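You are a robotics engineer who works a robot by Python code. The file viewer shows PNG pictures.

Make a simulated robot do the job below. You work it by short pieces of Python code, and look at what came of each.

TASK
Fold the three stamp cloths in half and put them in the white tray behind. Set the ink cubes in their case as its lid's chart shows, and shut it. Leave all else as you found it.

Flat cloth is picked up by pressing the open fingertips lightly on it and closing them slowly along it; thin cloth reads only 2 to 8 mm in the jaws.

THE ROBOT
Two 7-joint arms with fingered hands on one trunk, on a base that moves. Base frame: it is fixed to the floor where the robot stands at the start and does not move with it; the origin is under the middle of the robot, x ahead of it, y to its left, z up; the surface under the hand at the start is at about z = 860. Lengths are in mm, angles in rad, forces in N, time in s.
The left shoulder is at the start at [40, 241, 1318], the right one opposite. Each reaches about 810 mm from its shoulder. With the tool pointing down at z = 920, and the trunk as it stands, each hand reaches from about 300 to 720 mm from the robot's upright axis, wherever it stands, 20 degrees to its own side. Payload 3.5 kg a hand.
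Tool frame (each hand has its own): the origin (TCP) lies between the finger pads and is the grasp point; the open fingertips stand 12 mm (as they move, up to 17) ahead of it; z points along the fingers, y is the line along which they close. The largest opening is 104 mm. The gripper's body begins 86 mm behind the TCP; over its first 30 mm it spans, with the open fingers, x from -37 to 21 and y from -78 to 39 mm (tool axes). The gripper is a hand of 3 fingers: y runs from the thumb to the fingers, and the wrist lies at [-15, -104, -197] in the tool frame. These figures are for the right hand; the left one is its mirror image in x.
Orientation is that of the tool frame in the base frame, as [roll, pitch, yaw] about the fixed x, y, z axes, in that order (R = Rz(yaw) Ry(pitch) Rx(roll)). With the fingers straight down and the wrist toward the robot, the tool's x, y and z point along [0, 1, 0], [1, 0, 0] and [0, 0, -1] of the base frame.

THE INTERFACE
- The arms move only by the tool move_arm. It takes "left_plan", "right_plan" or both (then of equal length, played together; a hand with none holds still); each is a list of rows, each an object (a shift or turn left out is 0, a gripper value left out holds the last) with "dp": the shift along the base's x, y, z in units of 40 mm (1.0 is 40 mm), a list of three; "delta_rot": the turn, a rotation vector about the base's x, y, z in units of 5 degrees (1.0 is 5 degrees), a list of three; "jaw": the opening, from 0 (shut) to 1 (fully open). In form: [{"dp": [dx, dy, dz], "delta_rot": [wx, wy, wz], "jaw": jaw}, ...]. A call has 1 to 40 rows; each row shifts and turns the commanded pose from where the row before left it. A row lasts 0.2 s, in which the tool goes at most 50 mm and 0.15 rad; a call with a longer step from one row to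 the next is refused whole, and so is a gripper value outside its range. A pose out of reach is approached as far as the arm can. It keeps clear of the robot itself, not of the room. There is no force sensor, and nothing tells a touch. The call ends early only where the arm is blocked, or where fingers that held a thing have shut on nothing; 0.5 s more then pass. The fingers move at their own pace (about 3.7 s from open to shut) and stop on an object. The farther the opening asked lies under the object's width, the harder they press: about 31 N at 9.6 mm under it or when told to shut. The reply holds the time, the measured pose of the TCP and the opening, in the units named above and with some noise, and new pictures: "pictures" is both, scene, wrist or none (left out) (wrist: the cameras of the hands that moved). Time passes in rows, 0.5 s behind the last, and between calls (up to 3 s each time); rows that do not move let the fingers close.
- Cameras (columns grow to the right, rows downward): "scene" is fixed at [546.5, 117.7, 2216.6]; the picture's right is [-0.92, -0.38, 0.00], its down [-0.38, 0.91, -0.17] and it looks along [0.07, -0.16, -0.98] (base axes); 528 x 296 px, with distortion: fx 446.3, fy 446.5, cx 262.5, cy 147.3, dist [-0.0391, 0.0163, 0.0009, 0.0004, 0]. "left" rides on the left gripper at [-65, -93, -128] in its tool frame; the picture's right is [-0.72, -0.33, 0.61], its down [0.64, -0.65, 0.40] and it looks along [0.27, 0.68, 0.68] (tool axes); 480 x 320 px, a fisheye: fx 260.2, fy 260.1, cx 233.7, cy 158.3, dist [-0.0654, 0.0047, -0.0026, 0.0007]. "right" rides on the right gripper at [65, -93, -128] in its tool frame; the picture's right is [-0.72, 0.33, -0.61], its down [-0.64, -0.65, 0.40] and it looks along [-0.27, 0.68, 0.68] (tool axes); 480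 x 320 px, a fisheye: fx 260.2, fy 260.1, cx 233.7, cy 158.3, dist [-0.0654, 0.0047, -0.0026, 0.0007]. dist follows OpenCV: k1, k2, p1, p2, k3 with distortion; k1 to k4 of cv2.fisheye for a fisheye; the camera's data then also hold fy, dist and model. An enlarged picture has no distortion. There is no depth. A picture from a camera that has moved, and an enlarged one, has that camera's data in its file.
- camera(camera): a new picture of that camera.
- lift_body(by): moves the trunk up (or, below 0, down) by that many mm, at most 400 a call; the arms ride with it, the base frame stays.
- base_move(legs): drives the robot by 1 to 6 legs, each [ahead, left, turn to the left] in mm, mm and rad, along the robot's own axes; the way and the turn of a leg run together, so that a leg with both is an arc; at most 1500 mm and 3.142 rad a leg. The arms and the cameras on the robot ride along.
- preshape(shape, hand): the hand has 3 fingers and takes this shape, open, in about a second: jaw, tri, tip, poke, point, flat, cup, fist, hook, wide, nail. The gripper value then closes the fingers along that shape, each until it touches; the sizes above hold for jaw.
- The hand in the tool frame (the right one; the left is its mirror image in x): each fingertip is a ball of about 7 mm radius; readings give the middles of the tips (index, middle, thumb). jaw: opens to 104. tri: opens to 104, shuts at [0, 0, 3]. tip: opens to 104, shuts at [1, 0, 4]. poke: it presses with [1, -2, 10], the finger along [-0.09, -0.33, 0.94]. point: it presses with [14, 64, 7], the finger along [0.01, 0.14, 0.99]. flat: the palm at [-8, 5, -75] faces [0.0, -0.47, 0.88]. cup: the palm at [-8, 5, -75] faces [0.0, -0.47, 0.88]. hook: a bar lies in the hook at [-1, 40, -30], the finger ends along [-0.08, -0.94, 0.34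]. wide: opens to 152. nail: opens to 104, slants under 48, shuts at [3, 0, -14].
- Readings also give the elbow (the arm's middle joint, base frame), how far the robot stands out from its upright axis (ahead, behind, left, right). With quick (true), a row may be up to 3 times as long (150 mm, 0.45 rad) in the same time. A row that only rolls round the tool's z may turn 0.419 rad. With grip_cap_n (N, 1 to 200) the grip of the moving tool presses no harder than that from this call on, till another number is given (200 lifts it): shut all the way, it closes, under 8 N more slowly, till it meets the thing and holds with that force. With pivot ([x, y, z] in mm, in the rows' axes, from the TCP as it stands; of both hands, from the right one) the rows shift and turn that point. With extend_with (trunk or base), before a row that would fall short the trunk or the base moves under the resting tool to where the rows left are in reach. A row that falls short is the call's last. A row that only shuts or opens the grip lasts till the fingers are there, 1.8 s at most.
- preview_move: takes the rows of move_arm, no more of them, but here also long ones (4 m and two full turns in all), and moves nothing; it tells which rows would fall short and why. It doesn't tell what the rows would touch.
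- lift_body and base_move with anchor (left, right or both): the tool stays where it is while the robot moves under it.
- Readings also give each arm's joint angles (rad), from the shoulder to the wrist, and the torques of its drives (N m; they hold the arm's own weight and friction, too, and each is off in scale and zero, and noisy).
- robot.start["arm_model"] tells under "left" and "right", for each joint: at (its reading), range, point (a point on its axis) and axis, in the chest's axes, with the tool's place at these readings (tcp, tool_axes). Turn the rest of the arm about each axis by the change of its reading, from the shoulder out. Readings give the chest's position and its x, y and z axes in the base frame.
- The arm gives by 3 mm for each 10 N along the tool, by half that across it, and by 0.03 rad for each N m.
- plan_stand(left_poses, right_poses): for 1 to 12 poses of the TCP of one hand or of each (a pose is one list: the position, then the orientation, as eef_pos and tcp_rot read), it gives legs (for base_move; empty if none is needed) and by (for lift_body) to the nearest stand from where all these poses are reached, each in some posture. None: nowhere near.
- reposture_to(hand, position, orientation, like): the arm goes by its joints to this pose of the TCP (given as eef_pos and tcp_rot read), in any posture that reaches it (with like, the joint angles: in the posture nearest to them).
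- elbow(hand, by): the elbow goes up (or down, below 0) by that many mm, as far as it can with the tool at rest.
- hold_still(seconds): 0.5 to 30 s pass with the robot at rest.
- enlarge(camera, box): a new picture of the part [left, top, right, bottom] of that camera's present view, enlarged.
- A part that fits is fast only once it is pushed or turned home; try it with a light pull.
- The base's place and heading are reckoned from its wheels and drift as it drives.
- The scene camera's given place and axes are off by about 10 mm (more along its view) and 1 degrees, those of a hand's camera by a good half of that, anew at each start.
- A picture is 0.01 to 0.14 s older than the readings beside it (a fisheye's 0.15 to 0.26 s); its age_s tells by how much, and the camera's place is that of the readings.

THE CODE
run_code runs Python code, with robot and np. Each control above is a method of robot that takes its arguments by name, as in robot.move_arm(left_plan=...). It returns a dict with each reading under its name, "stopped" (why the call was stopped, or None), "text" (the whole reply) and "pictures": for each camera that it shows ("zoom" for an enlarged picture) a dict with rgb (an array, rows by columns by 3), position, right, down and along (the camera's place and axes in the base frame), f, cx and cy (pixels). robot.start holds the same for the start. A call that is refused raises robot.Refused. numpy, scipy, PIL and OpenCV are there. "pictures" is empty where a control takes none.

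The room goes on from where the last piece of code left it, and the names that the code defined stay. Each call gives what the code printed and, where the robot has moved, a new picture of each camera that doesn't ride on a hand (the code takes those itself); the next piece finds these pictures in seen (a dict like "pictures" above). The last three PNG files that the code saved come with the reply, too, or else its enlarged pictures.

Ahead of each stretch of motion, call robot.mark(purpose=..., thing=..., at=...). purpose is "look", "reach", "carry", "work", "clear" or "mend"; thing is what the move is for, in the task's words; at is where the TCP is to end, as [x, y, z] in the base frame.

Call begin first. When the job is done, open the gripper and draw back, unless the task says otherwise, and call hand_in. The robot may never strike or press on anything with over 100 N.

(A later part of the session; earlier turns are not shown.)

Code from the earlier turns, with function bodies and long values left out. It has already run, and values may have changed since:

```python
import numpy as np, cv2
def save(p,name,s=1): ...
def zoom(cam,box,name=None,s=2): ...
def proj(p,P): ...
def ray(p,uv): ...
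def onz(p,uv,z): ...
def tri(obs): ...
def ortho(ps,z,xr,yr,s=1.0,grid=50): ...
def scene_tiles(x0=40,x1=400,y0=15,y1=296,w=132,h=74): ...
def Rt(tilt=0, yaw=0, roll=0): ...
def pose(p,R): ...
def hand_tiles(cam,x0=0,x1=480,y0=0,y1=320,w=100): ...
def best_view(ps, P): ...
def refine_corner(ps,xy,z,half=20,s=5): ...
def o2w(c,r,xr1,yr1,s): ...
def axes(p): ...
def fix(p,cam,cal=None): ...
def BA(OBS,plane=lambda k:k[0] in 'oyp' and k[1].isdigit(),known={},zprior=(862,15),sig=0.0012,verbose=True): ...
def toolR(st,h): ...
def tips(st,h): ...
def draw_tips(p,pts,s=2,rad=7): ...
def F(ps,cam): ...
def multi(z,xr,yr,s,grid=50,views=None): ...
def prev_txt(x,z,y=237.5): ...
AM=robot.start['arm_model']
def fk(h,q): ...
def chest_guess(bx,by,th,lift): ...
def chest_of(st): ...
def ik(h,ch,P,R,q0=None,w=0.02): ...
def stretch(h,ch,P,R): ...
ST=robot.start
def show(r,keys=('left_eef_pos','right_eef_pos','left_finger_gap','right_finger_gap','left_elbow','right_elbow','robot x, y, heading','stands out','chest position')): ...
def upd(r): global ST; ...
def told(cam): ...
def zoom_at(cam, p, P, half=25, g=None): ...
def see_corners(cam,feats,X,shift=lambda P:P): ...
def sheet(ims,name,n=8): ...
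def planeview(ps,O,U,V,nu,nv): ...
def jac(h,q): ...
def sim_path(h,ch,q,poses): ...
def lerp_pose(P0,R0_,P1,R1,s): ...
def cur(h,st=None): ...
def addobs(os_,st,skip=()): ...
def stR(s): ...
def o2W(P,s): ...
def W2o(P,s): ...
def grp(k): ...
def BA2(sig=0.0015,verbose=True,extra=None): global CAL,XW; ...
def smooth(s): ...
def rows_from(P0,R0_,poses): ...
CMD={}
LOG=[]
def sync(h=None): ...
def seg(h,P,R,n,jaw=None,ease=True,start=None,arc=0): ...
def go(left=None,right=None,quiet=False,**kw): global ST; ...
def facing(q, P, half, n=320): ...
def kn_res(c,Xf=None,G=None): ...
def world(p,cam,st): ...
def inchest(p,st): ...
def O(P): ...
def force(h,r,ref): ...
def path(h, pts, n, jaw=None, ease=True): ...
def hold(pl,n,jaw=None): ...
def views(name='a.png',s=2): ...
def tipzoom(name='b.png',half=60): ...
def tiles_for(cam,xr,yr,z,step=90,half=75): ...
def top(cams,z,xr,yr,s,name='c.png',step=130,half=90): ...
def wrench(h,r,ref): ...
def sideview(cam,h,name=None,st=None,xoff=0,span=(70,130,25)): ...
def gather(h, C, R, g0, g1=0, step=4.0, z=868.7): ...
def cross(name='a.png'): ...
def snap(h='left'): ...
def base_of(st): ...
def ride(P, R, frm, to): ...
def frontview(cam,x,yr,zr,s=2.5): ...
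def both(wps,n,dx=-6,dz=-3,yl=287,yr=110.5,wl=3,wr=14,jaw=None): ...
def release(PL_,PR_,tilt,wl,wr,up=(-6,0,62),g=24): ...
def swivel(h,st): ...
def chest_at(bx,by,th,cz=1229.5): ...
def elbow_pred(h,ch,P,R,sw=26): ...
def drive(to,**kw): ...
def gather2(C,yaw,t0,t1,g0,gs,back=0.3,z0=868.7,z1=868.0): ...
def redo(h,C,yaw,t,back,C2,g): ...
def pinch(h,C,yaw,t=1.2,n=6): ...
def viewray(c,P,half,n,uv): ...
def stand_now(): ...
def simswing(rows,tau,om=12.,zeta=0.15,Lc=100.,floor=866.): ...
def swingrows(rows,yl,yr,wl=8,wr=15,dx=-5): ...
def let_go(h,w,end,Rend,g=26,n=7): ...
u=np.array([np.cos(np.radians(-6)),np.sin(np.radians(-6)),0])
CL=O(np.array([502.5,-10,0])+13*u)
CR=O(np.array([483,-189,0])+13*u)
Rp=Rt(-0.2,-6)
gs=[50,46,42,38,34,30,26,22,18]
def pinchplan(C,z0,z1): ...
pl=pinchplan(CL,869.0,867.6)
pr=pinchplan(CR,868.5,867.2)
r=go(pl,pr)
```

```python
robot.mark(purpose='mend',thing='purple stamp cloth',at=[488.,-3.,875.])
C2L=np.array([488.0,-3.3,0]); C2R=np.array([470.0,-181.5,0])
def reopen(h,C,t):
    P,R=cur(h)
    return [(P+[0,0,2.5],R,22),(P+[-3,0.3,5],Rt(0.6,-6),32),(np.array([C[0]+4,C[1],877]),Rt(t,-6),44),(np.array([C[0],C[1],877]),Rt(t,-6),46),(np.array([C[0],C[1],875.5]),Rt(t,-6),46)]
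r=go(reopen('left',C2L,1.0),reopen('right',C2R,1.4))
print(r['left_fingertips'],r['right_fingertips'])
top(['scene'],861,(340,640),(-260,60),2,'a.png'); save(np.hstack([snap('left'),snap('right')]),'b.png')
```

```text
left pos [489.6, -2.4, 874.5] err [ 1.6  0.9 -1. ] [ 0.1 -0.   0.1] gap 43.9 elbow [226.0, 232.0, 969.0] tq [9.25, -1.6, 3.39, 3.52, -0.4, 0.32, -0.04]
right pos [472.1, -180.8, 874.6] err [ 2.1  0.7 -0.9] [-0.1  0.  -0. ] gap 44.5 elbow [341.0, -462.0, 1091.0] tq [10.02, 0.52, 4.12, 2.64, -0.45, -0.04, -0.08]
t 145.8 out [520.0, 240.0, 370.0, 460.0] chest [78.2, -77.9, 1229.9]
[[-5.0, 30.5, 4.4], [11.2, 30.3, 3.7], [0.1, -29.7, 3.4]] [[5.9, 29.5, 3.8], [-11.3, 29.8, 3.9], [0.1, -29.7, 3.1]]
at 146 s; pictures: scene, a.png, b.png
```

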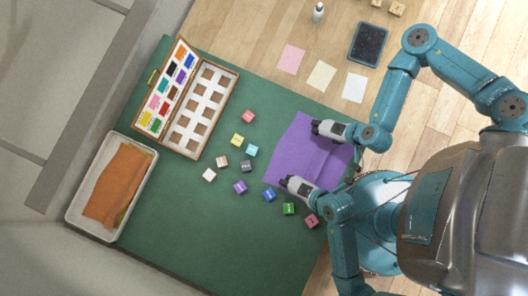

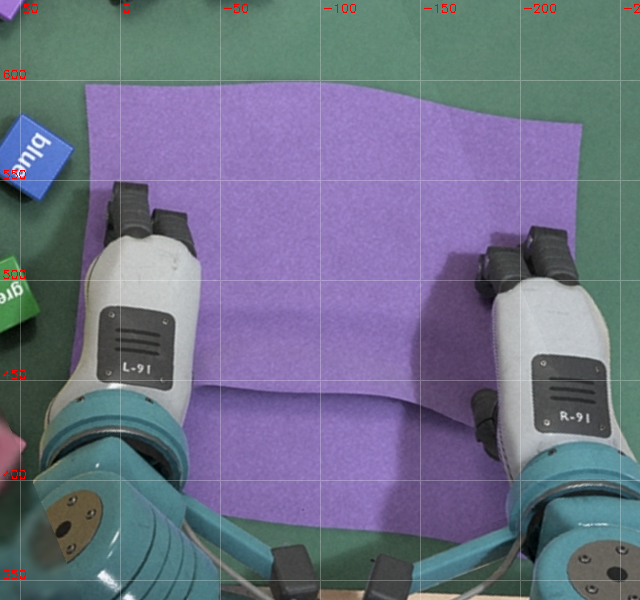

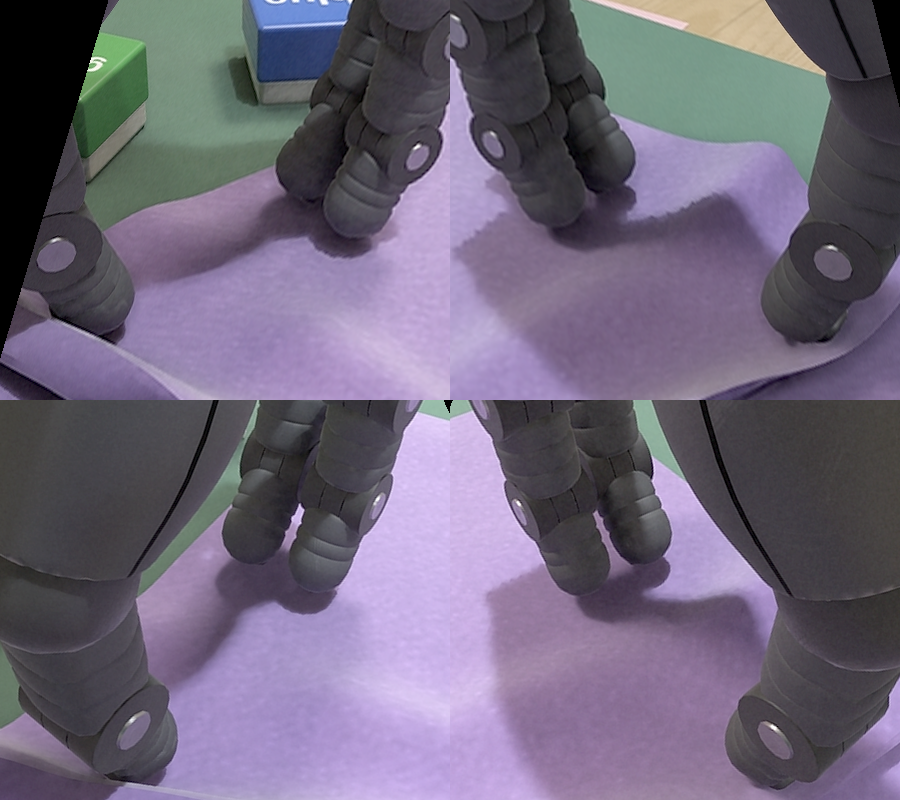

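```python
robot.mark(purpose='mend',thing='purple stamp cloth',at=[500.,-5.,879.])
C3L=O(np.array([502.5,-10,0])+u*0); C3R=O(np.array([483,-189,0])+u*0)
def flat(h,C,C3,t,zp):
    R=Rt(t,-6); P=np.array([C[0],C[1],zp]); p=[(P,R,None),(P,R,None)]
    for d in (6,14,22,30,31): p.append((P+u*d,R,None))
    Q=P+u*31
    p+=[(Q+[0,0,6],R,None),(Q+[-2,0,13],R,None),(np.array([(Q[0]+C3[0])/2,C3[1],883]),R,54),(np.array([C3[0],C3[1],880]),R,54)]
    return p
r=go(flat('left',C2L,C3L,1.0,870.3),flat('right',C2R,C3R,1.3,870.0))
print(r['left_fingertips'],r['right_fingertips'])
top(['scene'],861,(340,660),(-260,60),2,'a.png'); save(np.hstack([snap('left'),snap('right')]),'b.png'); views('c.png')
```

```text
left pos [505.4, -4.4, 878.2] err [ 1.9  0.7 -1.8] [ 0.1 -0.1  0.2] gap 51.5 elbow [236.0, 225.0, 973.0] tq [9.88, -1.79, 3.63, 3.8, -0.35, 0.27, -0.07]
right pos [486.8, -183.1, 878.7] err [ 2.3  1.1 -1.3] [ 0.1 -0.   0.1] gap 52.5 elbow [343.0, -464.0, 1097.0] tq [9.99, 0.1, 3.98, 2.31, -0.48, -0.02, -0.1]
t 148.5 out [540.0, 240.0, 360.0, 460.0] chest [78.4, -77.9, 1229.5]
[[-5.9, 34.0, 3.5], [11.4, 33.1, 3.9], [0.0, -33.8, 3.4]] [[6.6, 34.9, 4.1], [-11.1, 34.1, 3.9], [-0.1, -35.1, 3.2]]
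at 148 s; pictures: scene, a.png, b.png, c.png
```

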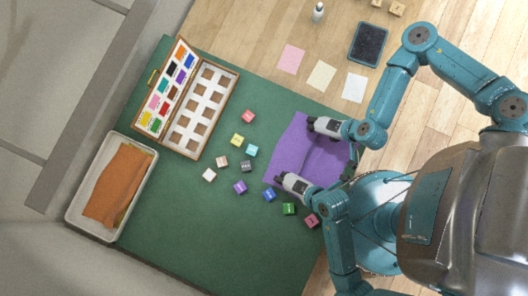

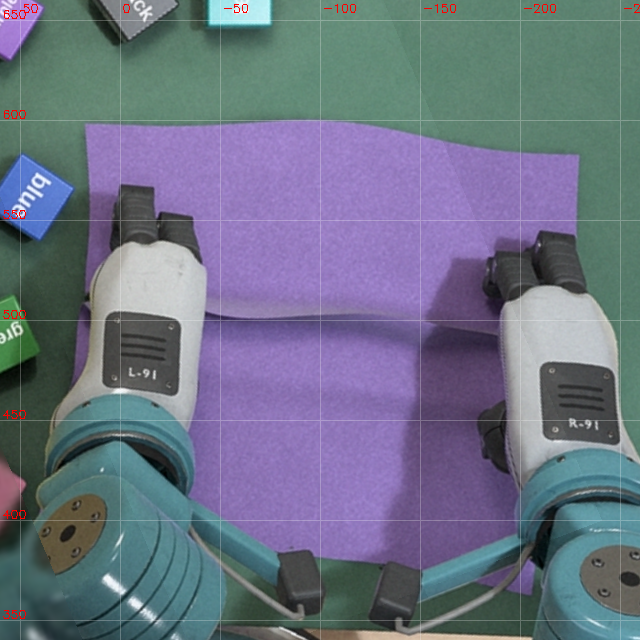

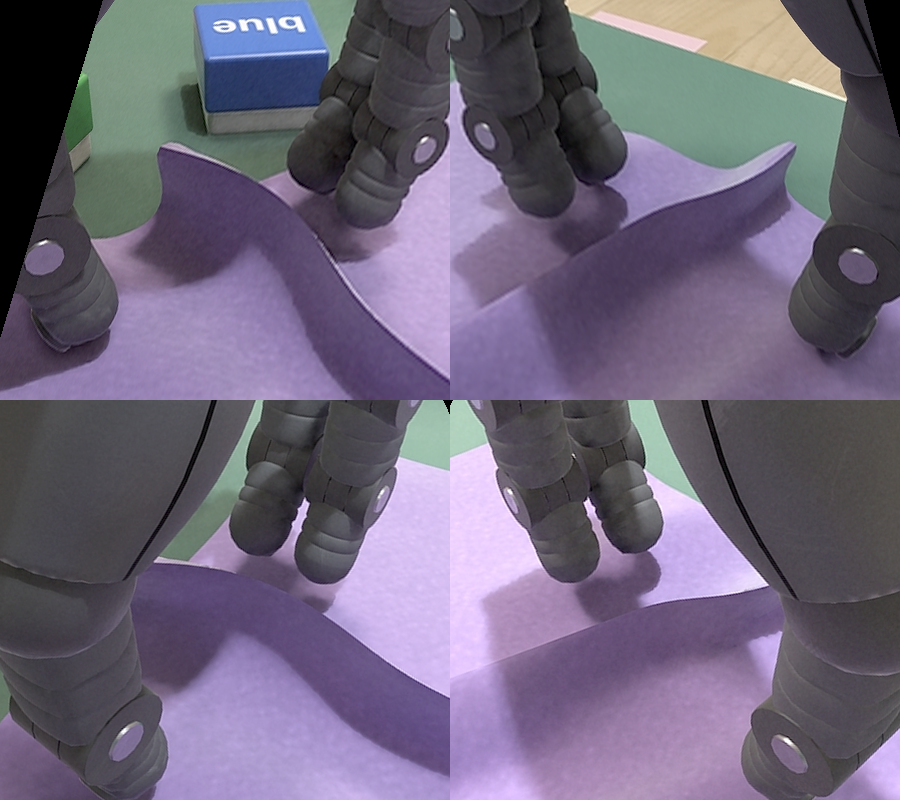

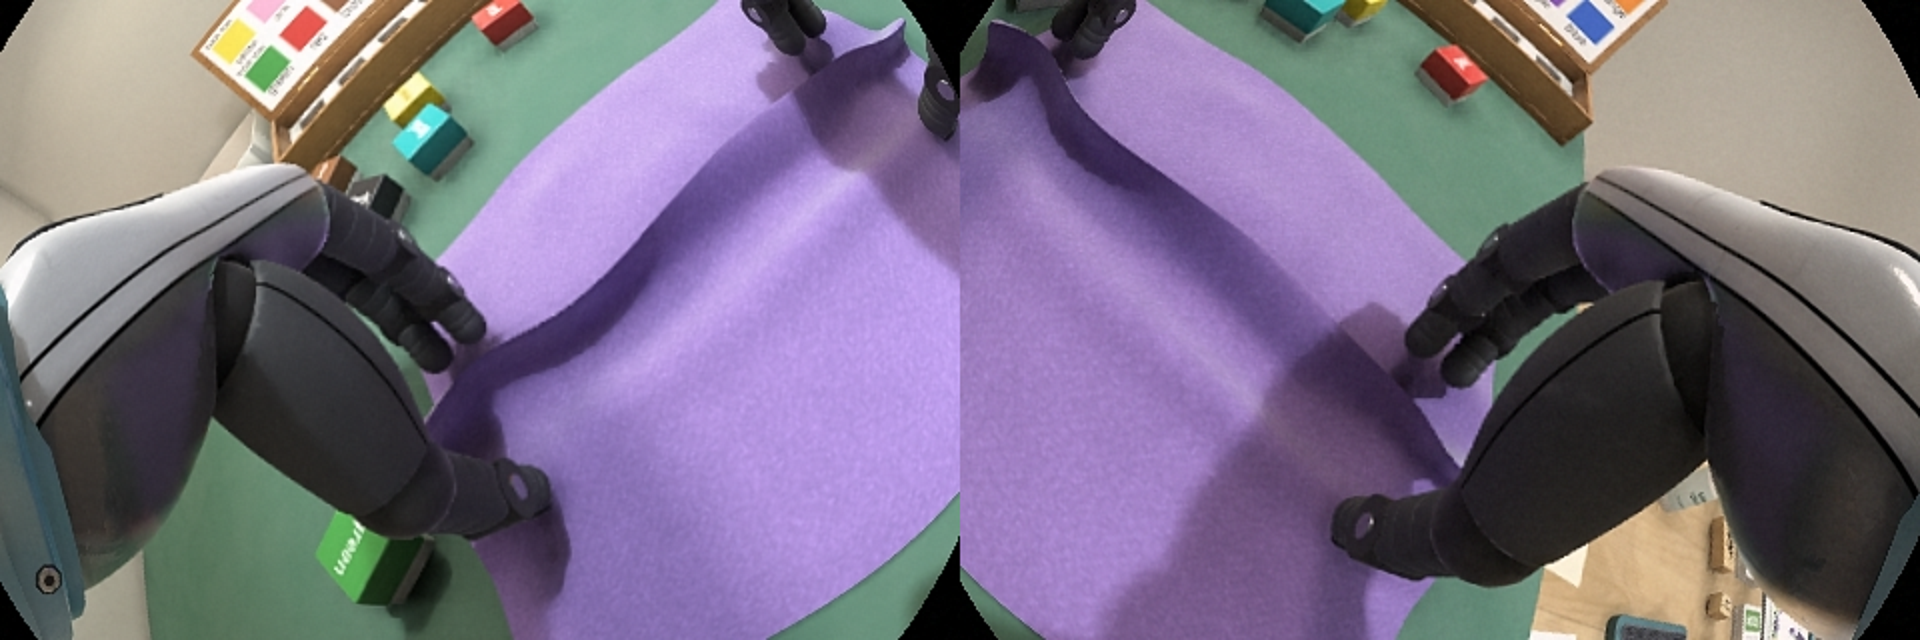

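```python
robot.mark(purpose='reach',thing='purple stamp cloth',at=[485.,-3.,868.])
C4L=np.array([490.5,-3.5,0]); C4R=np.array([474.0,-182.5,0])
def pinch4(C,z0,z1,t):
    R=Rt(t,-6)
    p=[(np.array([C[0]+3,C[1],879.5]),R,47),(np.array([C[0],C[1],877.5]),R,47),(np.array([C[0],C[1],873.]),R,None),(np.array([C[0],C[1],z0]),R,None),(np.array([C[0],C[1],z0]),R,None)]
    p+=gather2(C,-6,t,t+0.2,47,[43,39,35,31,27,23,19],back=0.2,z0=z0,z1=z1)
    return p
r=go(pinch4(C4L,869.0,868.0,0.4),pinch4(C4R,868.6,867.7,0.5))
print(r['left_fingertips'],r['right_fingertips'])
top(['scene'],861,(340,660),(-260,60),2,'a.png'); save(np.hstack([snap('left'),snap('right')]),'b.png'); views('c.png')
```

```text
left pos [488.7, -2.7, 870.6] err [3.8 0.2 2.2] [-0.3 -0.2  0.2] gap 18.7 elbow [223.0, 230.0, 967.0] tq [5.49, -0.49, 1.26, 2.29, 0.33, -0.73, -0.17]
right pos [472.2, -180.4, 870.8] err [3.8 1.5 2.7] [ 0.2 -0.4 -0. ] gap 14.8 elbow [341.0, -463.0, 1092.0] tq [4.93, 0.42, 1.0, 1.66, 0.69, 0.02, -0.16]
t 153.2 out [510.0, 240.0, 370.0, 460.0] chest [78.0, -78.0, 1229.9]
[[-5.1, 10.8, 1.4], [10.8, 15.3, 1.6], [-0.2, -3.7, -1.2]] [[4.6, 10.8, 3.1], [-10.7, 12.8, 2.0], [0.6, -7.3, 0.9]]
at 154 s; pictures: scene, a.png, b.png, c.png
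```

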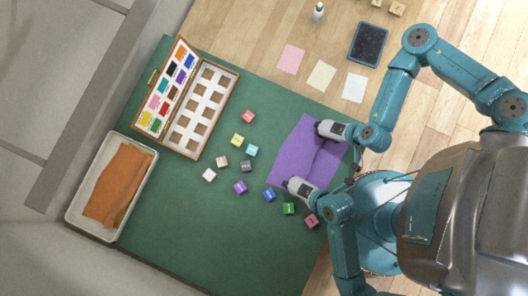

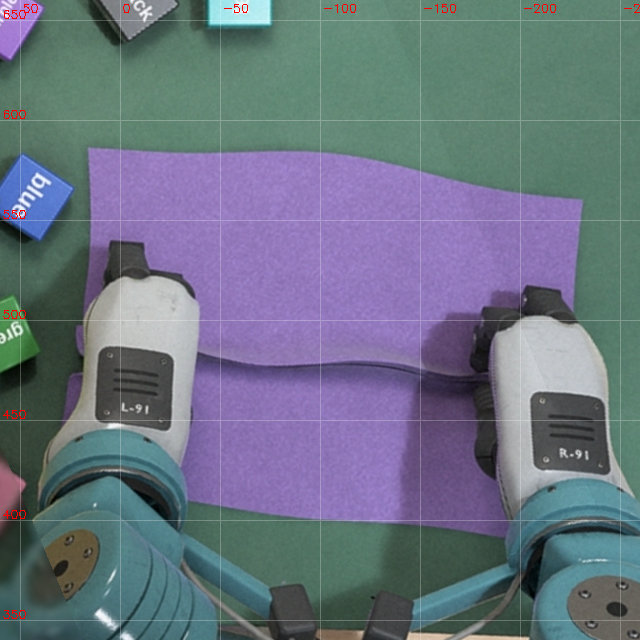

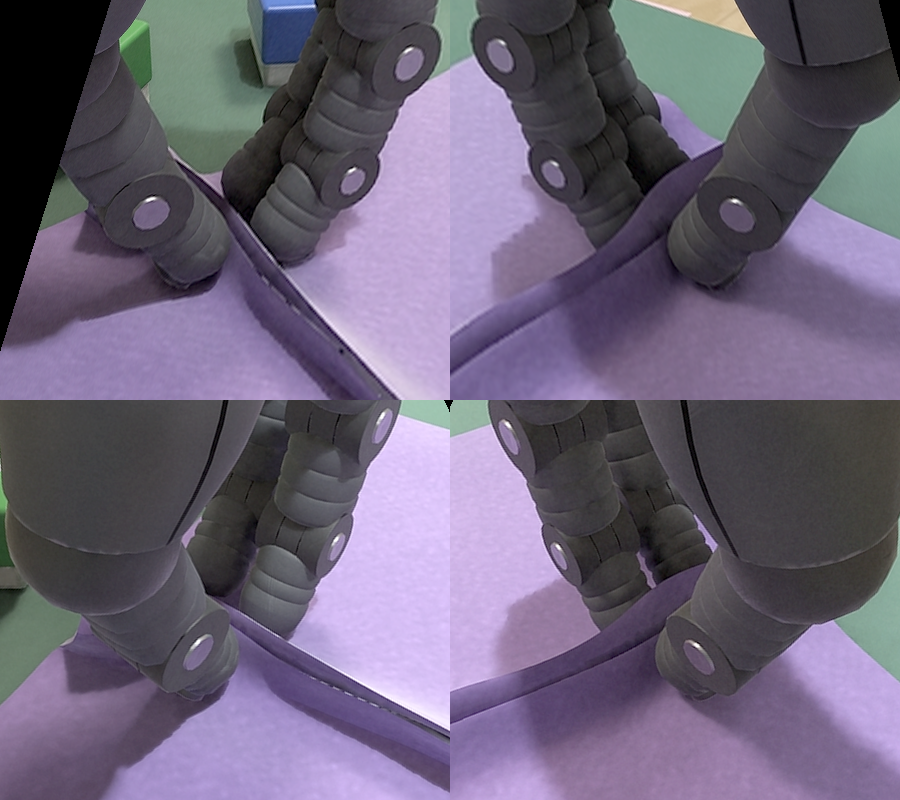

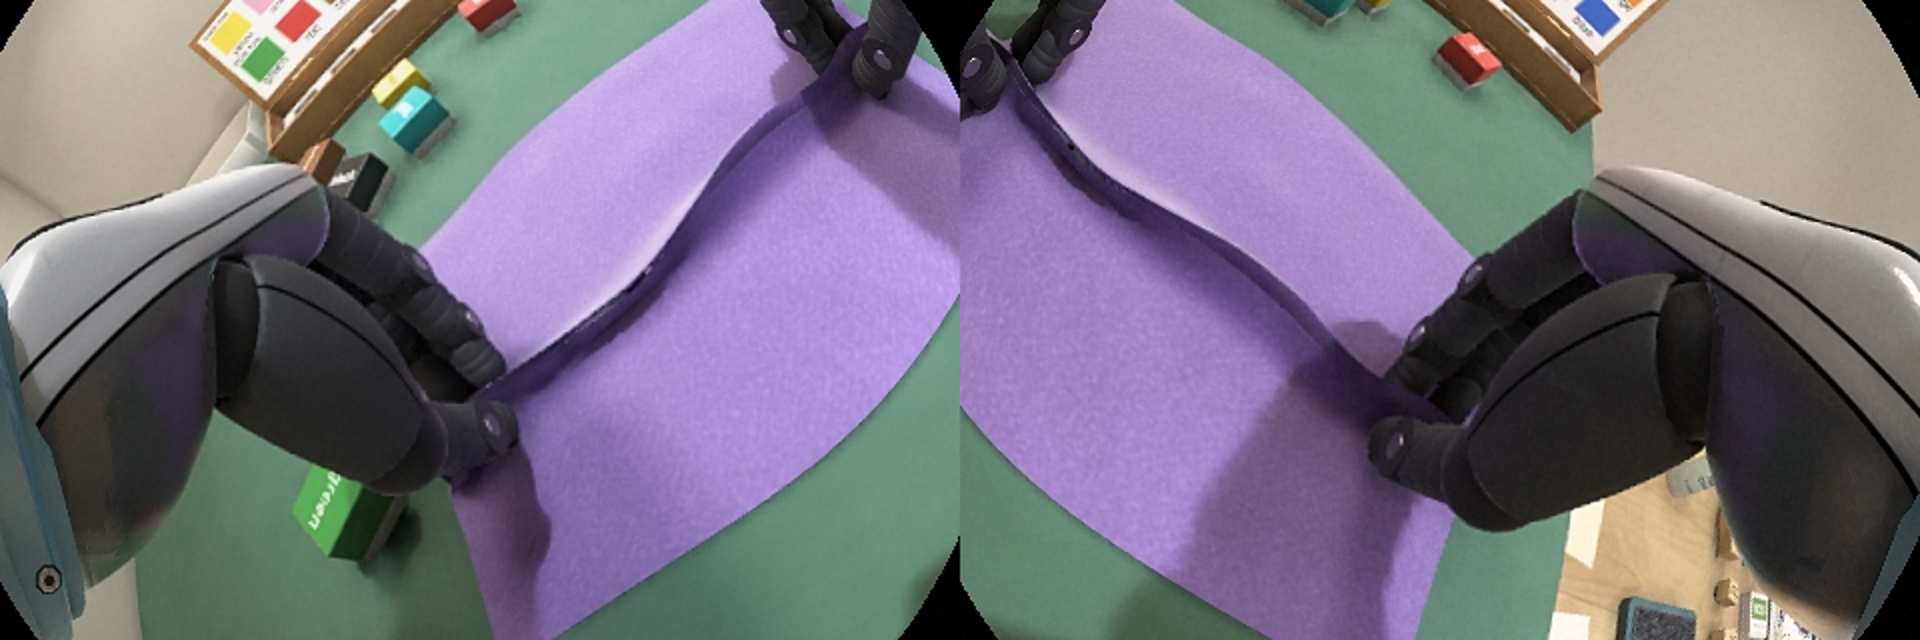

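```python
robot.mark(purpose='work',thing='purple stamp cloth',at=[488.,-3.,900.])
def shut(h):
    P,R=CMD[h]; P=P+[1.5,0,0]
    p=[(P,R,13),(P,R,7),(P,R,0),(P,R,0),(P,R,0),(P,R,0)]
    for dz in (3,8,16,26,34): p.append((P+[0,0,dz],R,0))
    return p
r=go(shut('left'),shut('right'))
print(r['left_fingertips'],r['right_fingertips'])
save(np.hstack([snap('left'),snap('right')]),'b.png'); views('c.png')
```

```text
left pos [488.3, -2.5, 901.2] err [ 1.9  0.4 -1.2] [-0.1  0.2  0.2] gap 3.1 elbow [236.0, 225.0, 973.0] tq [9.54, -2.12, 3.33, 3.36, -0.47, 0.26, -0.06]
right pos [471.7, -181.2, 901.2] err [ 1.8  0.7 -0.9] [0.  0.1 0.1] gap 2.1 elbow [346.0, -464.0, 1103.0] tq [10.2, 0.83, 4.12, 2.4, -0.48, -0.19, -0.08]
t 156.7 out [500.0, 240.0, 360.0, 460.0] chest [78.2, -77.9, 1229.9]
[[-6.2, 8.7, 4.1], [11.4, 4.6, 1.0], [-3.2, -3.9, 1.0]] [[5.8, 9.4, 4.5], [-12.2, 6.7, 1.9], [1.1, -3.9, 1.3]]
at 157 s; pictures: scene, b.png, c.png
```

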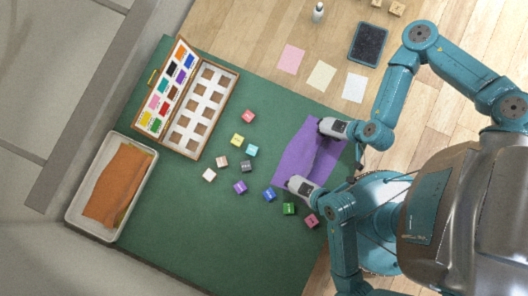

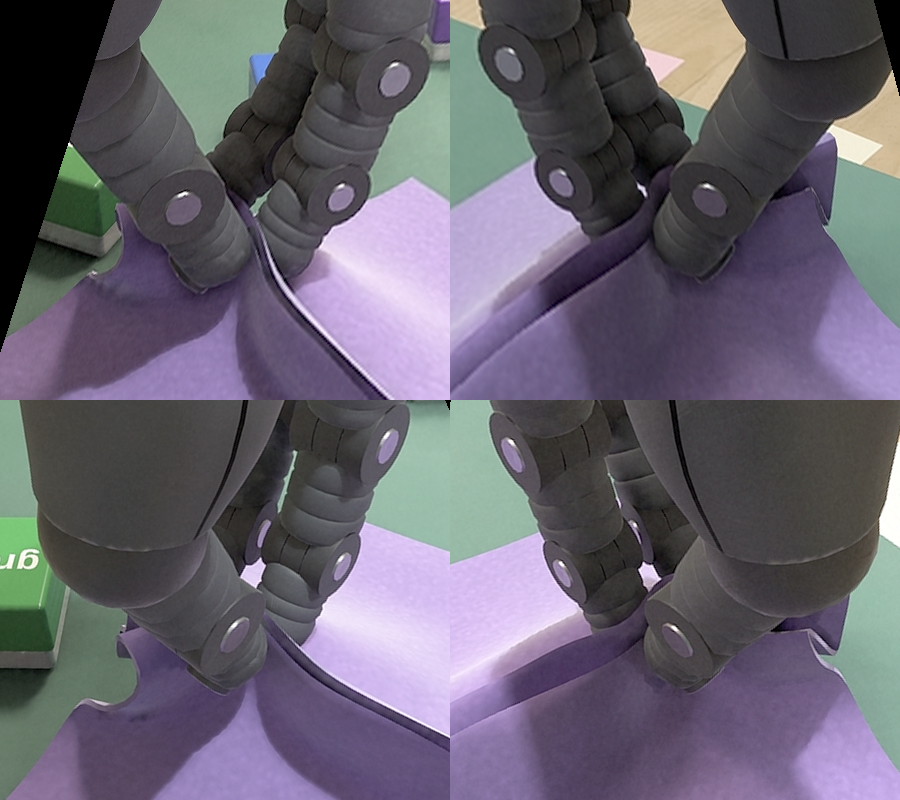

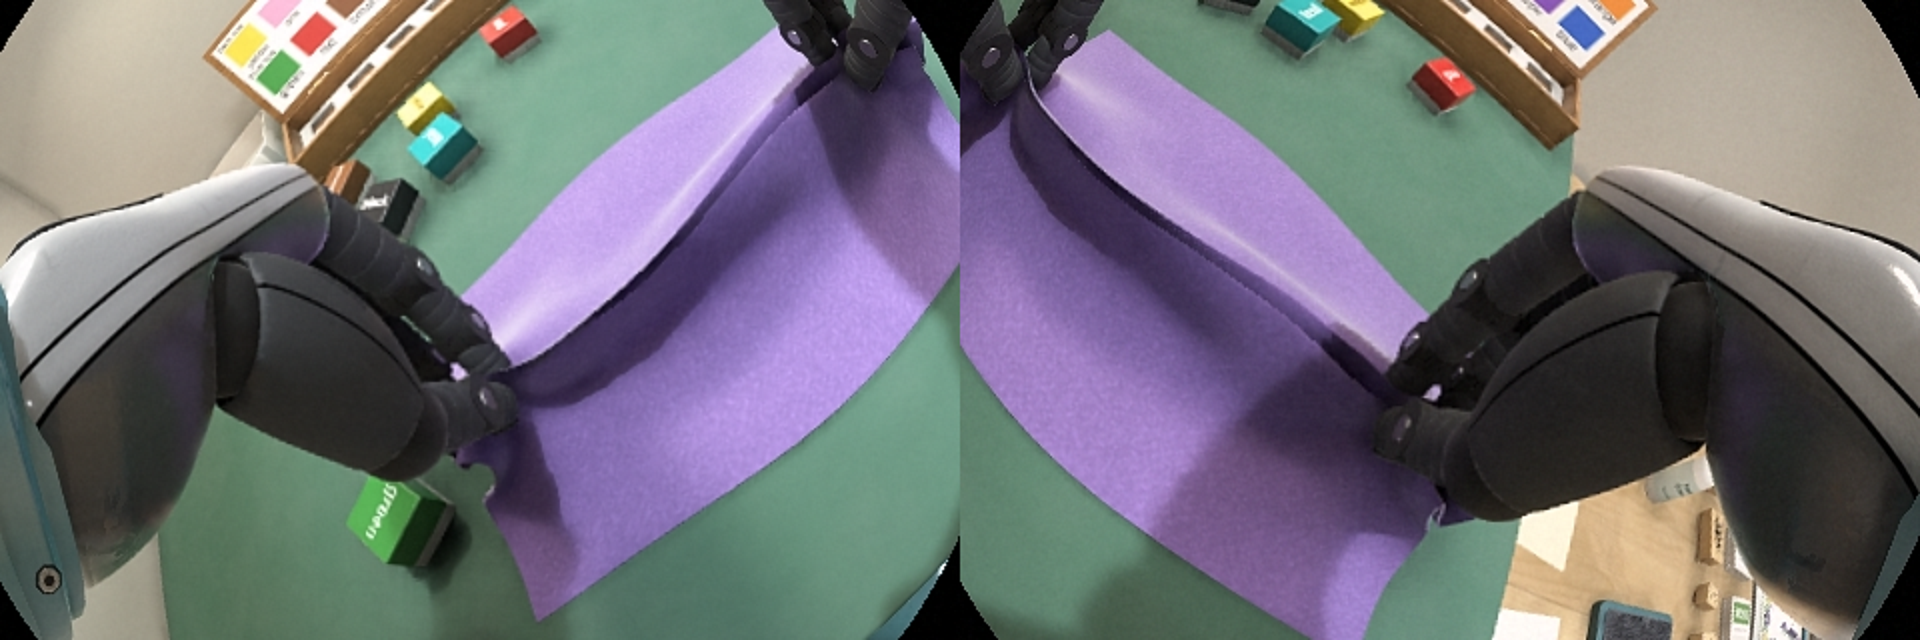

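```python
S_now=stand_now(); S_t=(255,23,0.145); print(S_now)
PLt,RLt=np.array([993,295,1040.]),Rt(44,8); PRt,RRt=np.array([988,116,1036.]),Rt(44,15)
PL0,RL0=ride(PLt,RLt,S_t,S_now); PR0,RR0=ride(PRt,RRt,S_t,S_now); print(PL0,PR0)
for s in np.linspace(0,1,11):
    S=tuple(np.array(S_now)*(1-s)+np.array(S_t)*s); print(round(s,1),ride(PRt,RRt,S_t,S)[0].round(),ride(PLt,RLt,S_t,S)[0].round())
ch=chest_of(ST)
print(elbow_pred('left',ch,PL0,RL0,22),elbow_pred('right',ch,PR0,RR0,40),swivel('left',ST),swivel('right',ST))
for r_ in LOG[-11:-5]: print(r_['t'],r_['left_joint angles'],r_['right_joint angles'],r_['robot x, y, heading'],swivel('left',r_),swivel('right',r_))
print(ST['left_joint angles'],ST['right_joint angles']); print(AM['left']['range'])
```

```text
(np.float64(37.348722500449654), np.float64(-80.40485741205539), np.float64(0.06123983007960637))
[ 795.51755382  128.89880529 1040.        ] [ 775.55953773  -49.05533934 1036.        ]
0.0 [ 776.  -49. 1036.] [ 796.  129. 1040.]
0.1 [ 797.  -33. 1036.] [ 816.  146. 1040.]
0.2 [ 818.  -16. 1036.] [ 835.  162. 1040.]
0.3 [8.400e+02 1.000e+00 1.036e+03] [ 855.  179. 1040.]
0.4 [ 861.   17. 1036.] [ 875.  196. 1040.]
0.5 [ 882.   34. 1036.] [ 895.  212. 1040.]
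0.6 [ 904.   50. 1036.] [ 915.  229. 1040.]
0.7 [ 925.   67. 1036.] [ 934.  245. 1040.]
0.8 [ 946.   83. 1036.] [ 954.  262. 1040.]
0.9 [ 967.  100. 1036.] [ 973.  278. 1040.]
1.0 [ 988.  116. 1036.] [ 993.  295. 1040.]
(515, array([ 321.,  200., 1042.])) (520, array([ 368., -290., 1065.])) (357, 230, 32) (312, 245, 77)
122.6 [0.93, 0.154, -0.454, 1.171, -0.213, -0.579, 0.641] [1.393, 0.14, -1.531, 1.103, -0.152, -0.878, 1.6] [173.0, -22.9, 0.165] (515, 136, 25) (524, 127, 82)
124.1 [0.946, 0.159, -0.457, 1.19, -0.19, -0.607, 0.625] [1.382, 0.131, -1.531, 1.084, -0.168, -0.867, 1.611] [173.0, -22.9, 0.165] (513, 138, 26) (527, 125, 81)
132.9 [0.85, 0.089, -0.452, 0.962, -0.536, -0.394, 0.915] [1.211, 0.072, -1.538, 0.88, -0.414, -0.726, 1.799] [255.3, 19.0, 0.144] (541, 108, 23) (549, 97, 79)
134.6 [0.867, 0.18, -0.583, 1.056, -0.131, -0.618, 0.709] [1.253, 0.086, -1.552, 0.965, -0.028, -0.801, 1.538] [255.3, 19.0, 0.144] (530, 121, 32) (541, 109, 80)
137.1 [1.122, 0.143, -0.597, 0.941, 0.241, -0.986, 0.447] [1.429, 0.042, -1.45, 0.874, 0.593, -0.918, 1.025] [255.3, 19.0, 0.144] (543, 106, 33) (550, 96, 78)
141.5 [0.628, 0.216, -0.827, 1.857, 0.122, -1.548, 0.717] [1.171, 0.656, -1.541, 2.077, 0.438, -1.545, 1.614] [39.6, -83.8, 0.061] (394, 214, 32) (344, 235, 79)
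[0.593, 0.244, -0.824, 2.025, 0.112, -1.66, 0.737] [1.166, 0.658, -1.518, 2.211, 0.435, -1.672, 1.656]
[[-1.15192, 2.96706], [-0.40143, 2.56563], [-2.56563, 2.56563], [0.03491, 2.51327], [-2.86234, 2.86234], [-2.00713, 2.00713], [-3.00197, 3.00197]]
at 157 s; pictures: none, as the robot has not moved
```

```python
robot.mark(purpose='carry',thing='purple stamp cloth',at=[float(v) for v in PL0])
L0=CMD['left'][0]; R0p=CMD['right'][0]
def mid(P0,P1,R0_,R1,s,z):
    p,r_=lerp_pose(P0,R0_,P1,R1,s); p=p.copy(); p[2]=z; return (p,r_)
wl=[mid(L0,PL0,CMD['left'][1],RL0,0.01,965),mid(L0,PL0,CMD['left'][1],RL0,0.1,1015),mid(L0,PL0,CMD['left'][1],RL0,0.4,1038),(PL0,RL0)]
wr=[mid(R0p,PR0,CMD['right'][1],RR0,0.01,965),mid(R0p,PR0,CMD['right'][1],RR0,0.1,1015),mid(R0p,PR0,CMD['right'][1],RR0,0.4,1036),(PR0,RR0)]
pl=path('left',wl,18); pr=path('right',wr,18)
print([ (a[0].round().tolist(),round(np.linalg.norm(a[0]-b[0]))) for a,b in zip(pl,pr)])
pv=robot.preview_move(left_plan=rows_from(*CMD['left'],pl),right_plan=rows_from(*CMD['right'],pr))['text']; print(pv)
if pv.startswith('every'):
    r=go(pl,pr); print(swivel('left',ST),swivel('right',ST))
    print(elbow_pred('left',chest_at(255,23,0.145),PLt,RLt,swivel('left',ST)[2]),elbow_pred('left',chest_at(255,23,0.145),[960,295,915],Rt(40,8),swivel('left',ST)[2]))
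    views('c.png')
```

```text
[([486.0, -3.0, 908.0], 180), ([487.0, -3.0, 922.0], 180), ([488.0, -2.0, 944.0], 180), ([490.0, -1.0, 969.0], 180), ([502.0, 4.0, 998.0], 180), ([521.0, 12.0, 1017.0], 180), ([547.0, 23.0, 1027.0], 180), ([578.0, 36.0, 1035.0], 180), ([610.0, 50.0, 1038.0], 179), ([641.0, 63.0, 1039.0], 179), ([670.0, 76.0, 1039.0], 179), ([699.0, 88.0, 1039.0], 179), ([725.0, 99.0, 1040.0], 179), ([748.0, 109.0, 1040.0], 179), ([768.0, 117.0, 1040.0], 179), ([783.0, 123.0, 1040.0], 179), ([792.0, 127.0, 1040.0], 179), ([796.0, 129.0, 1040.0], 179)]
every row is in reach
left fingertips at the last pose, as now bent (base frame): [[807.0, 123.0, 1042.0], [801.0, 141.0, 1041.0], [795.0, 127.0, 1035.0]]
right fingertips at the last pose, as now bent (base frame): [[785.0, -41.0, 1038.0], [785.0, -59.0, 1037.0], [775.0, -48.0, 1031.0]]
left pos [797.8, 129.6, 1038.0] err [ 2.3  0.7 -2. ] [-0.   0.1 -0.2] gap 0.8 elbow [326.0, 227.0, 1057.0] tq [14.77, -0.1, 3.91, 4.11, -0.55, 0.45, 0.03]
right pos [777.3, -47.7, 1034.6] err [ 1.7  1.4 -1.4] [-0.1  0.1  0. ] gap 1.8 elbow [403.0, -321.0, 1141.0] tq [15.47, -0.67, 4.45, 2.1, -0.66, -0.33, -0.04]
t 160.8 out [790.0, 240.0, 360.0, 330.0] chest [78.4, -77.9, 1229.4]
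(517, 135, 35) (522, 130, 80)
(515, array([ 517.,  353., 1056.])) (525, array([ 482.,  347., 1014.]))
at 161 s; pictures: scene, c.png
```

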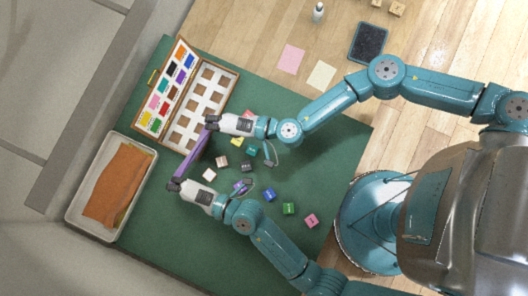

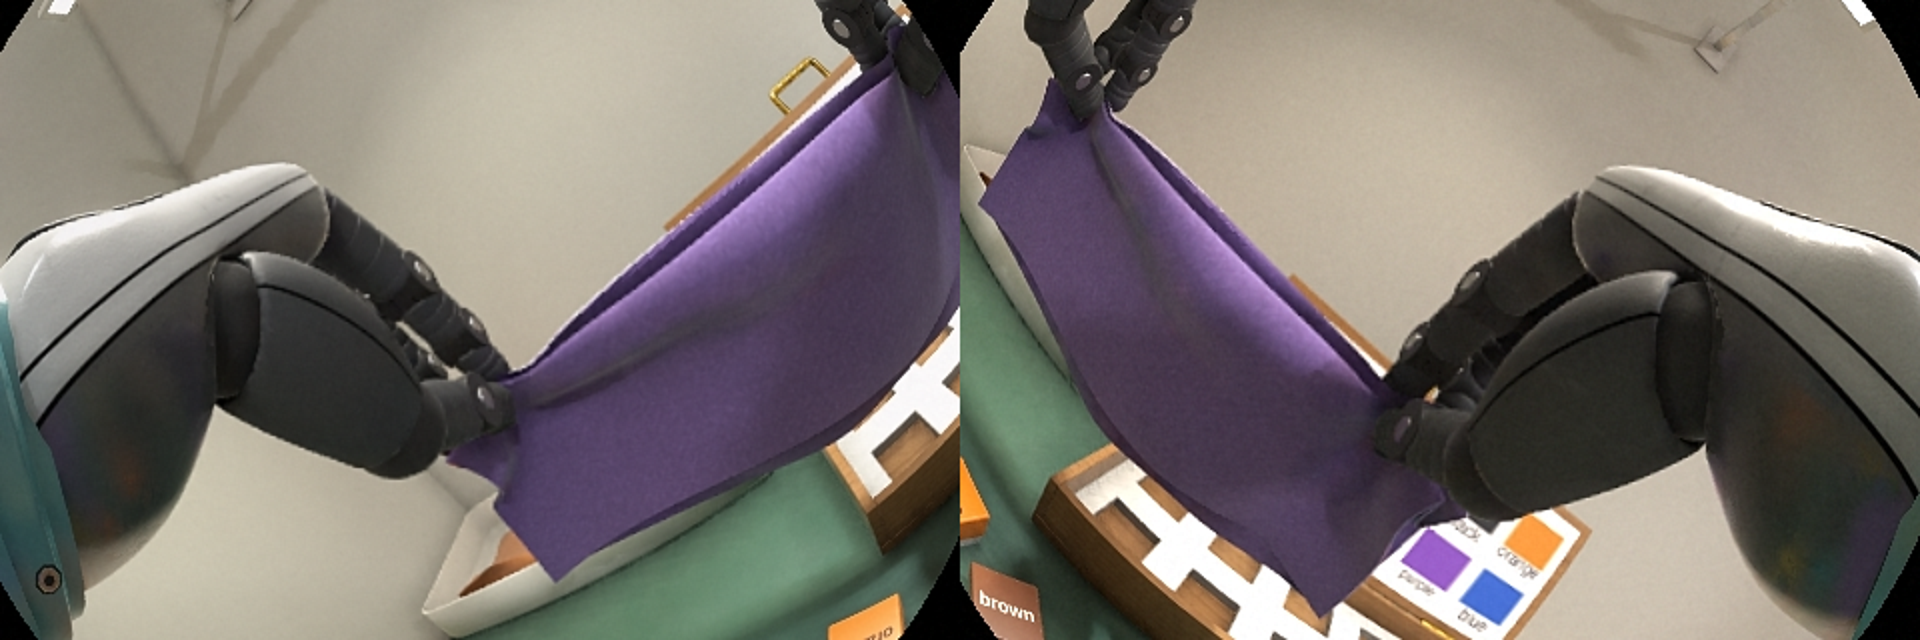

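```python
a=fix(told('left'),'left'); b=fix(told('right'),'right')
robot.mark(purpose='carry',thing='purple stamp cloth',at=[993.,295.,1040.])
r=upd(robot.elbow(hand='left',by=-19)); sw=swivel('left',ST); print(sw)
ep=elbow_pred('left',chest_at(255,23,0.145),PLt,RLt,sw[2]); print(ep)
if ep[1][1]<328:
    S_now=stand_now()
    def leg(fr,to):
        d=np.array(to[:2])-np.array(fr[:2]); dt=to[2]-fr[2]; m=fr[2]+dt/2
        return [float(d[0]*np.cos(m)+d[1]*np.sin(m)),float(-d[0]*np.sin(m)+d[1]*np.cos(m)),float(dt)]
    M=(130,-5,0.125)
    legs=[leg(S_now,M),leg(M,(254,23,0.145))]; print(legs)
    r=upd(robot.base_move(legs=legs)); sync(); print(r['stopped'],stand_now(),r['left_elbow'],r['left_eef_pos'],r['right_eef_pos'])
    views('c.png'); top(['scene'],898,(880,1130),(0,400),2,'a.png')
```

```text
t 162.4 stopped None {'L_eef_pos': [797.5, 129.5, 1037.6], 'R_eef_pos': [777.2, -47.8, 1034.3], 'L_finger_gap': 0.8, 'R_finger_gap': 1.8, 'L_elbow': [321.0, 200.0, 1044.0], 'R_elbow': [403.0, -321.0, 1141.0], 'robot x, y, heading': [39.6, -83.8, 0.061], 'stands out': [790.0, 240.0, 330.0, 330.0], 'chest position': [78.2, -77.9, 1230.1]}
(517, 134, 22)
(515, array([ 514.,  326., 1042.]))
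[[99.21243864139774, 66.4645100738638, 0.06376016992039363], [126.6402937775697, 11.05603870881615, 0.01999999999999999]]
t 164.8 stopped None {'L_eef_pos': [992.5, 297.4, 1037.6], 'R_eef_pos': [988.1, 118.3, 1033.6], 'L_finger_gap': 0.8, 'R_finger_gap': 1.8, 'L_elbow': [511.0, 326.0, 1044.0], 'R_elbow': [638.0, -186.0, 1141.0], 'robot x, y, heading': [250.2, 23.4, 0.151], 'stands out': [790.0, 240.0, 330.0, 330.0], 'chest position': [294.0, 28.5, 1230.0]}
None (np.float64(253.54088775198642), np.float64(22.48696845570923), np.float64(0.1475400003506067)) [511.0, 326.0, 1044.0] [992.5, 297.4, 1037.6] [988.1, 118.3, 1033.6]
at 166 s; pictures: scene, c.png, a.png
```

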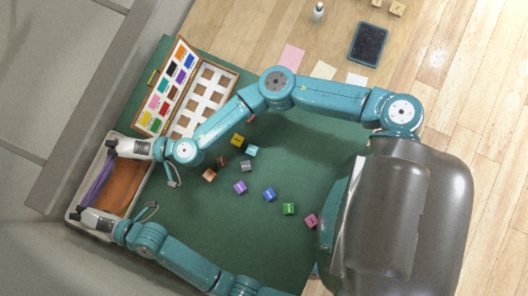

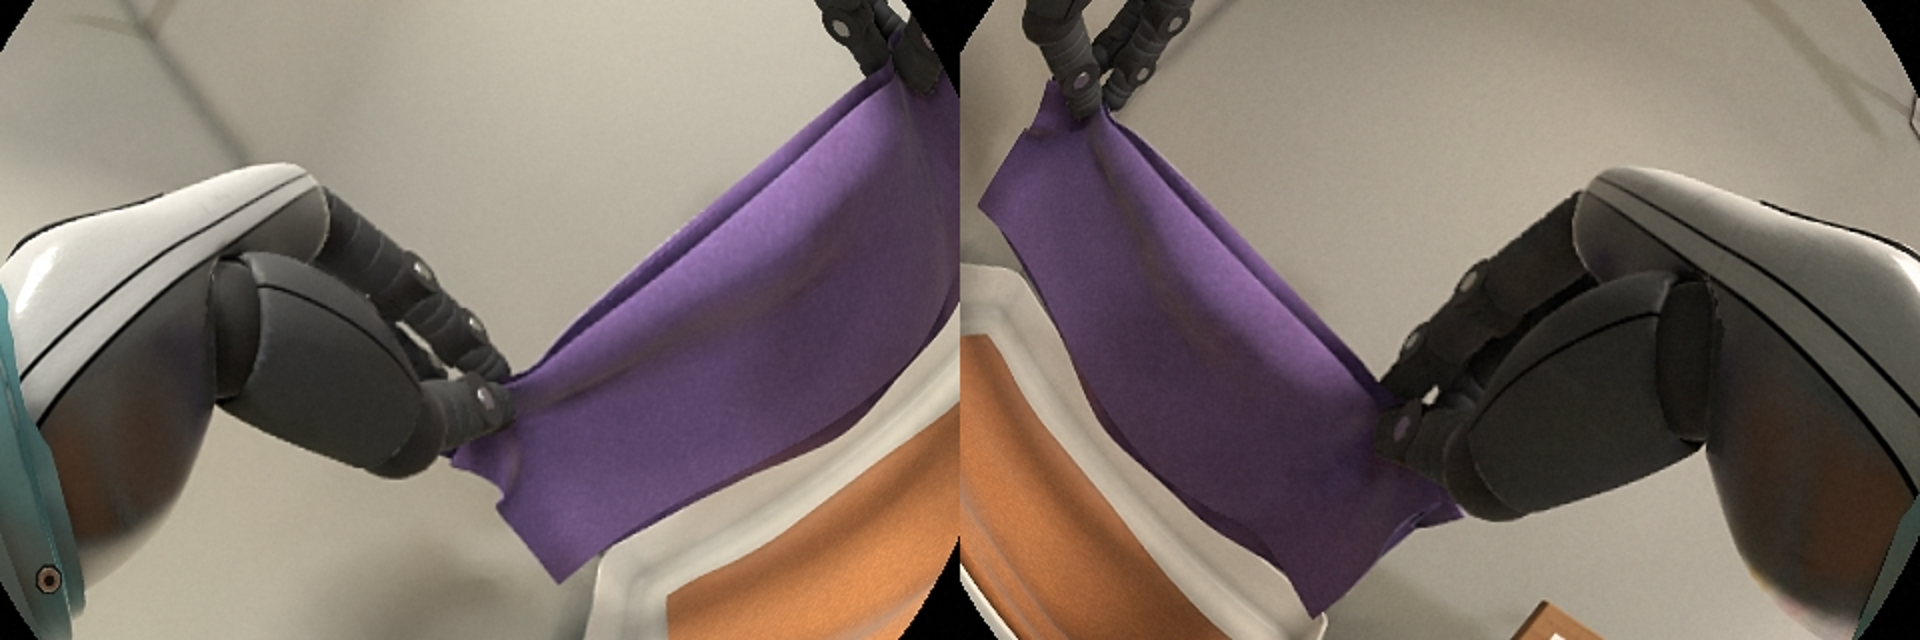

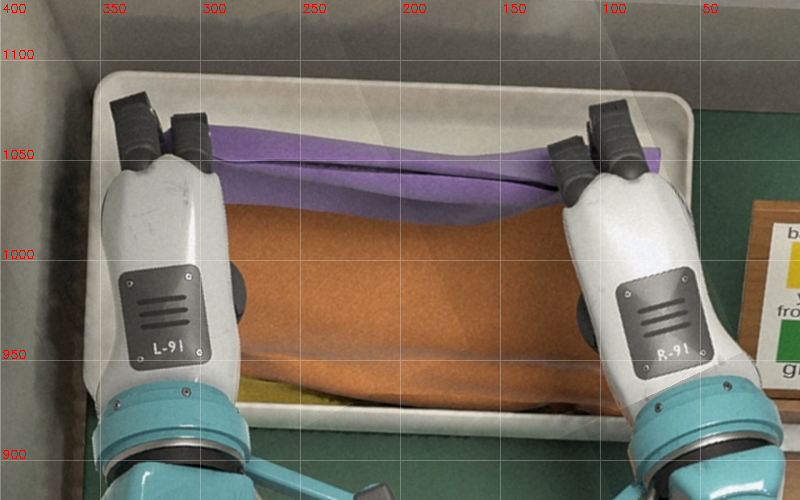

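```python
a=fix(told('left'),'left'); b=fix(told('right'),'right')
print(tri([(a,(559/2,583/2)),(b,(19/2,207/2))]))
print(tri([(a,(496/2,507/2)),(b,(65/2,130/2))]))
for x in (985,995,1005):
    d=ray(b,(356/2,616/2)); t=(x-b['position'][0])/d[0]; print(b['position']+t*d)
top(['left','right'],898,(880,1130),(0,400),2,'b.png')
```

```text
(array([1003.97692283,  334.84915038,  953.53999085]), [1.033608199420143, 1.033608199420481])
(array([ 996.9946395 ,  324.18447235, 1002.90451356]), [0.6094720971971807, 0.609472097196848])
[985.          95.80296711 960.94360383]
[995.          93.02940251 953.88037479]
[1005.           90.2558379   946.81714576]
at 167 s; pictures: b.png
```

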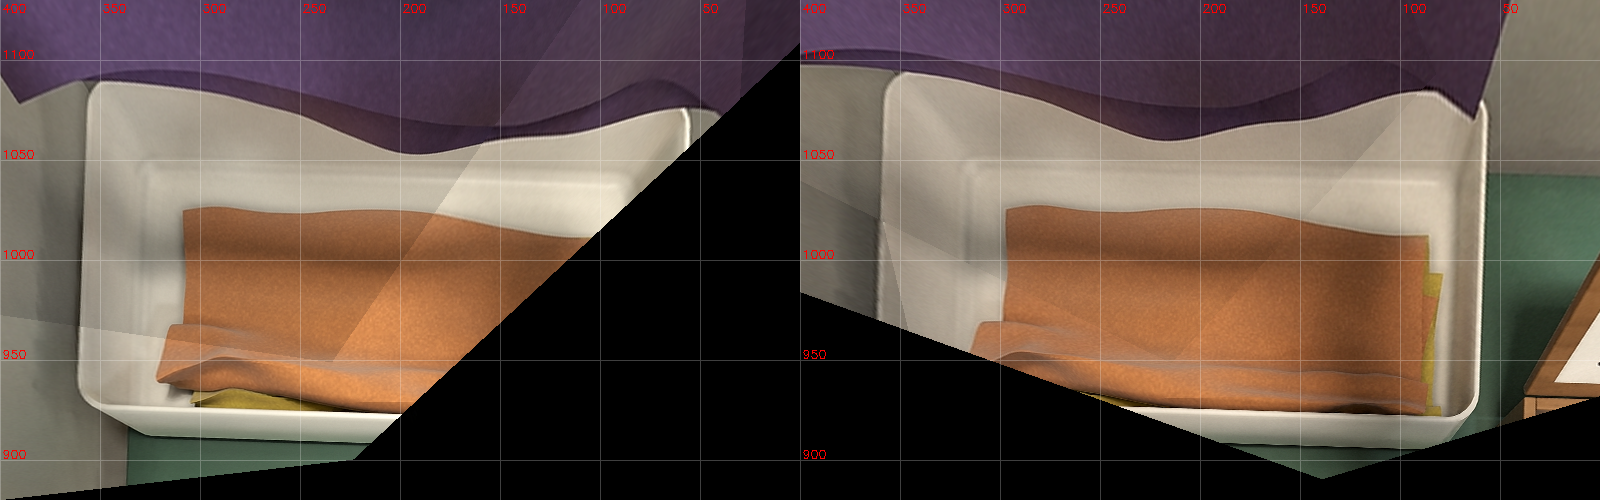

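```python
old=[(988,1023),(970,1018),(951,1012),(1038,980),(1025,946),(991,928),(981,924)]
for tau in (0.08,0.12,0.16): print('old',tau,simswing(old,tau,om=11.7,Lc=108,floor=868))
cands={'A':[(988,1034),(976,1018),(960,1000),(1046,968),(1036,938),(1006,920),(996,916)],
'B':[(988,1034),(982,1014),(968,996),(1052,966),(1044,936),(1012,918),(1000,914)],
'C':[(988,1034),(985,1012),(975,992),(1052,962),(1042,932),(1010,916),(998,912)],
'D':[(988,1034),(985,1010),(975,990),(1055,968),(1045,935),(1012,918),(1000,914)]}
for k,v in cands.items():
    for tau in (0.08,0.12,0.16): print(k,tau,simswing(v,tau,om=13,Lc=88,floor=872))
ch=chest_of(ST)
for x,z in ((1050,968),(1057,966),(1049,936),(1060,968)):
    print(x,z,stretch('left',ch,[x,295,z+4],Rt(44,8)),stretch('right',ch,[x-5,116,z],Rt(44,15)))
for P,t in (([1005,295,918],42),([985,295,905],38),([985,295,905],42),([975,292,960],36)): print(elbow_pred('left',ch,P,Rt(t,8),22),elbow_pred('left',ch,P,Rt(t,8),26))
```

```text
old 0.08 [(1028, -11, 1007, 118, -202), (1024, 35, 1086, -161, -144)]
old 0.12 [(1021, -8, 1006, 150, -175), (1024, 31, 1079, -111, -144)]
old 0.16 [(1016, -5, 1008, 149, -150), (1023, 26, 1070, -67, -144)]
A 0.08 [(1038, 0, 1037, 96, -191), (1037, 27, 1077, -72, -113)]
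A 0.12 [(1033, 5, 1040, 117, -149), (1035, 23, 1070, -84, -137)]
A 0.16 [(1030, 11, 1047, 92, -156), (1033, 19, 1061, -53, -132)]
B 0.08 [(1043, -5, 1035, 132, -182), (1045, 28, 1087, -19, -96)]
B 0.12 [(1037, -1, 1035, 148, -158), (1044, 24, 1079, -62, -135)]
B 0.16 [(1034, 4, 1040, 135, -131), (1041, 20, 1070, -42, -136)]
C 0.08 [(1041, -11, 1024, 193, -117), (1044, 29, 1087, -37, -143)]
C 0.12 [(1035, -7, 1024, 173, -163), (1043, 24, 1079, -7, -134)]
C 0.16 [(1031, -2, 1028, 152, -147), (1041, 19, 1069, -4, -135)]
D 0.08 [(1047, -3, 1042, 103, -184), (1047, 28, 1088, -28, -115)]
D 0.12 [(1041, 0, 1041, 130, -150), (1046, 23, 1080, -55, -138)]
D 0.16 [(1037, 4, 1044, 124, -123), (1043, 19, 1071, -47, -140)]
1050 968 590.2886960138392 588.0319495057817
1057 966 597.5609229123706 594.5854773866965
1049 936 600.2250593901124 598.3303427389275
1060 968 599.7839602484553 596.4812911781064
(568, array([ 523.,  300., 1050.])) (568, array([ 523.,  304., 1052.]))
(554, array([ 506.,  309., 1031.])) (554, array([ 507.,  315., 1033.]))
(555, array([ 501.,  308., 1025.])) (555, array([ 502.,  313., 1028.]))
(525, array([ 500.,  321., 1027.])) (525, array([ 501.,  329., 1031.]))
at 167 s; pictures: none, as the robot has not moved
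```

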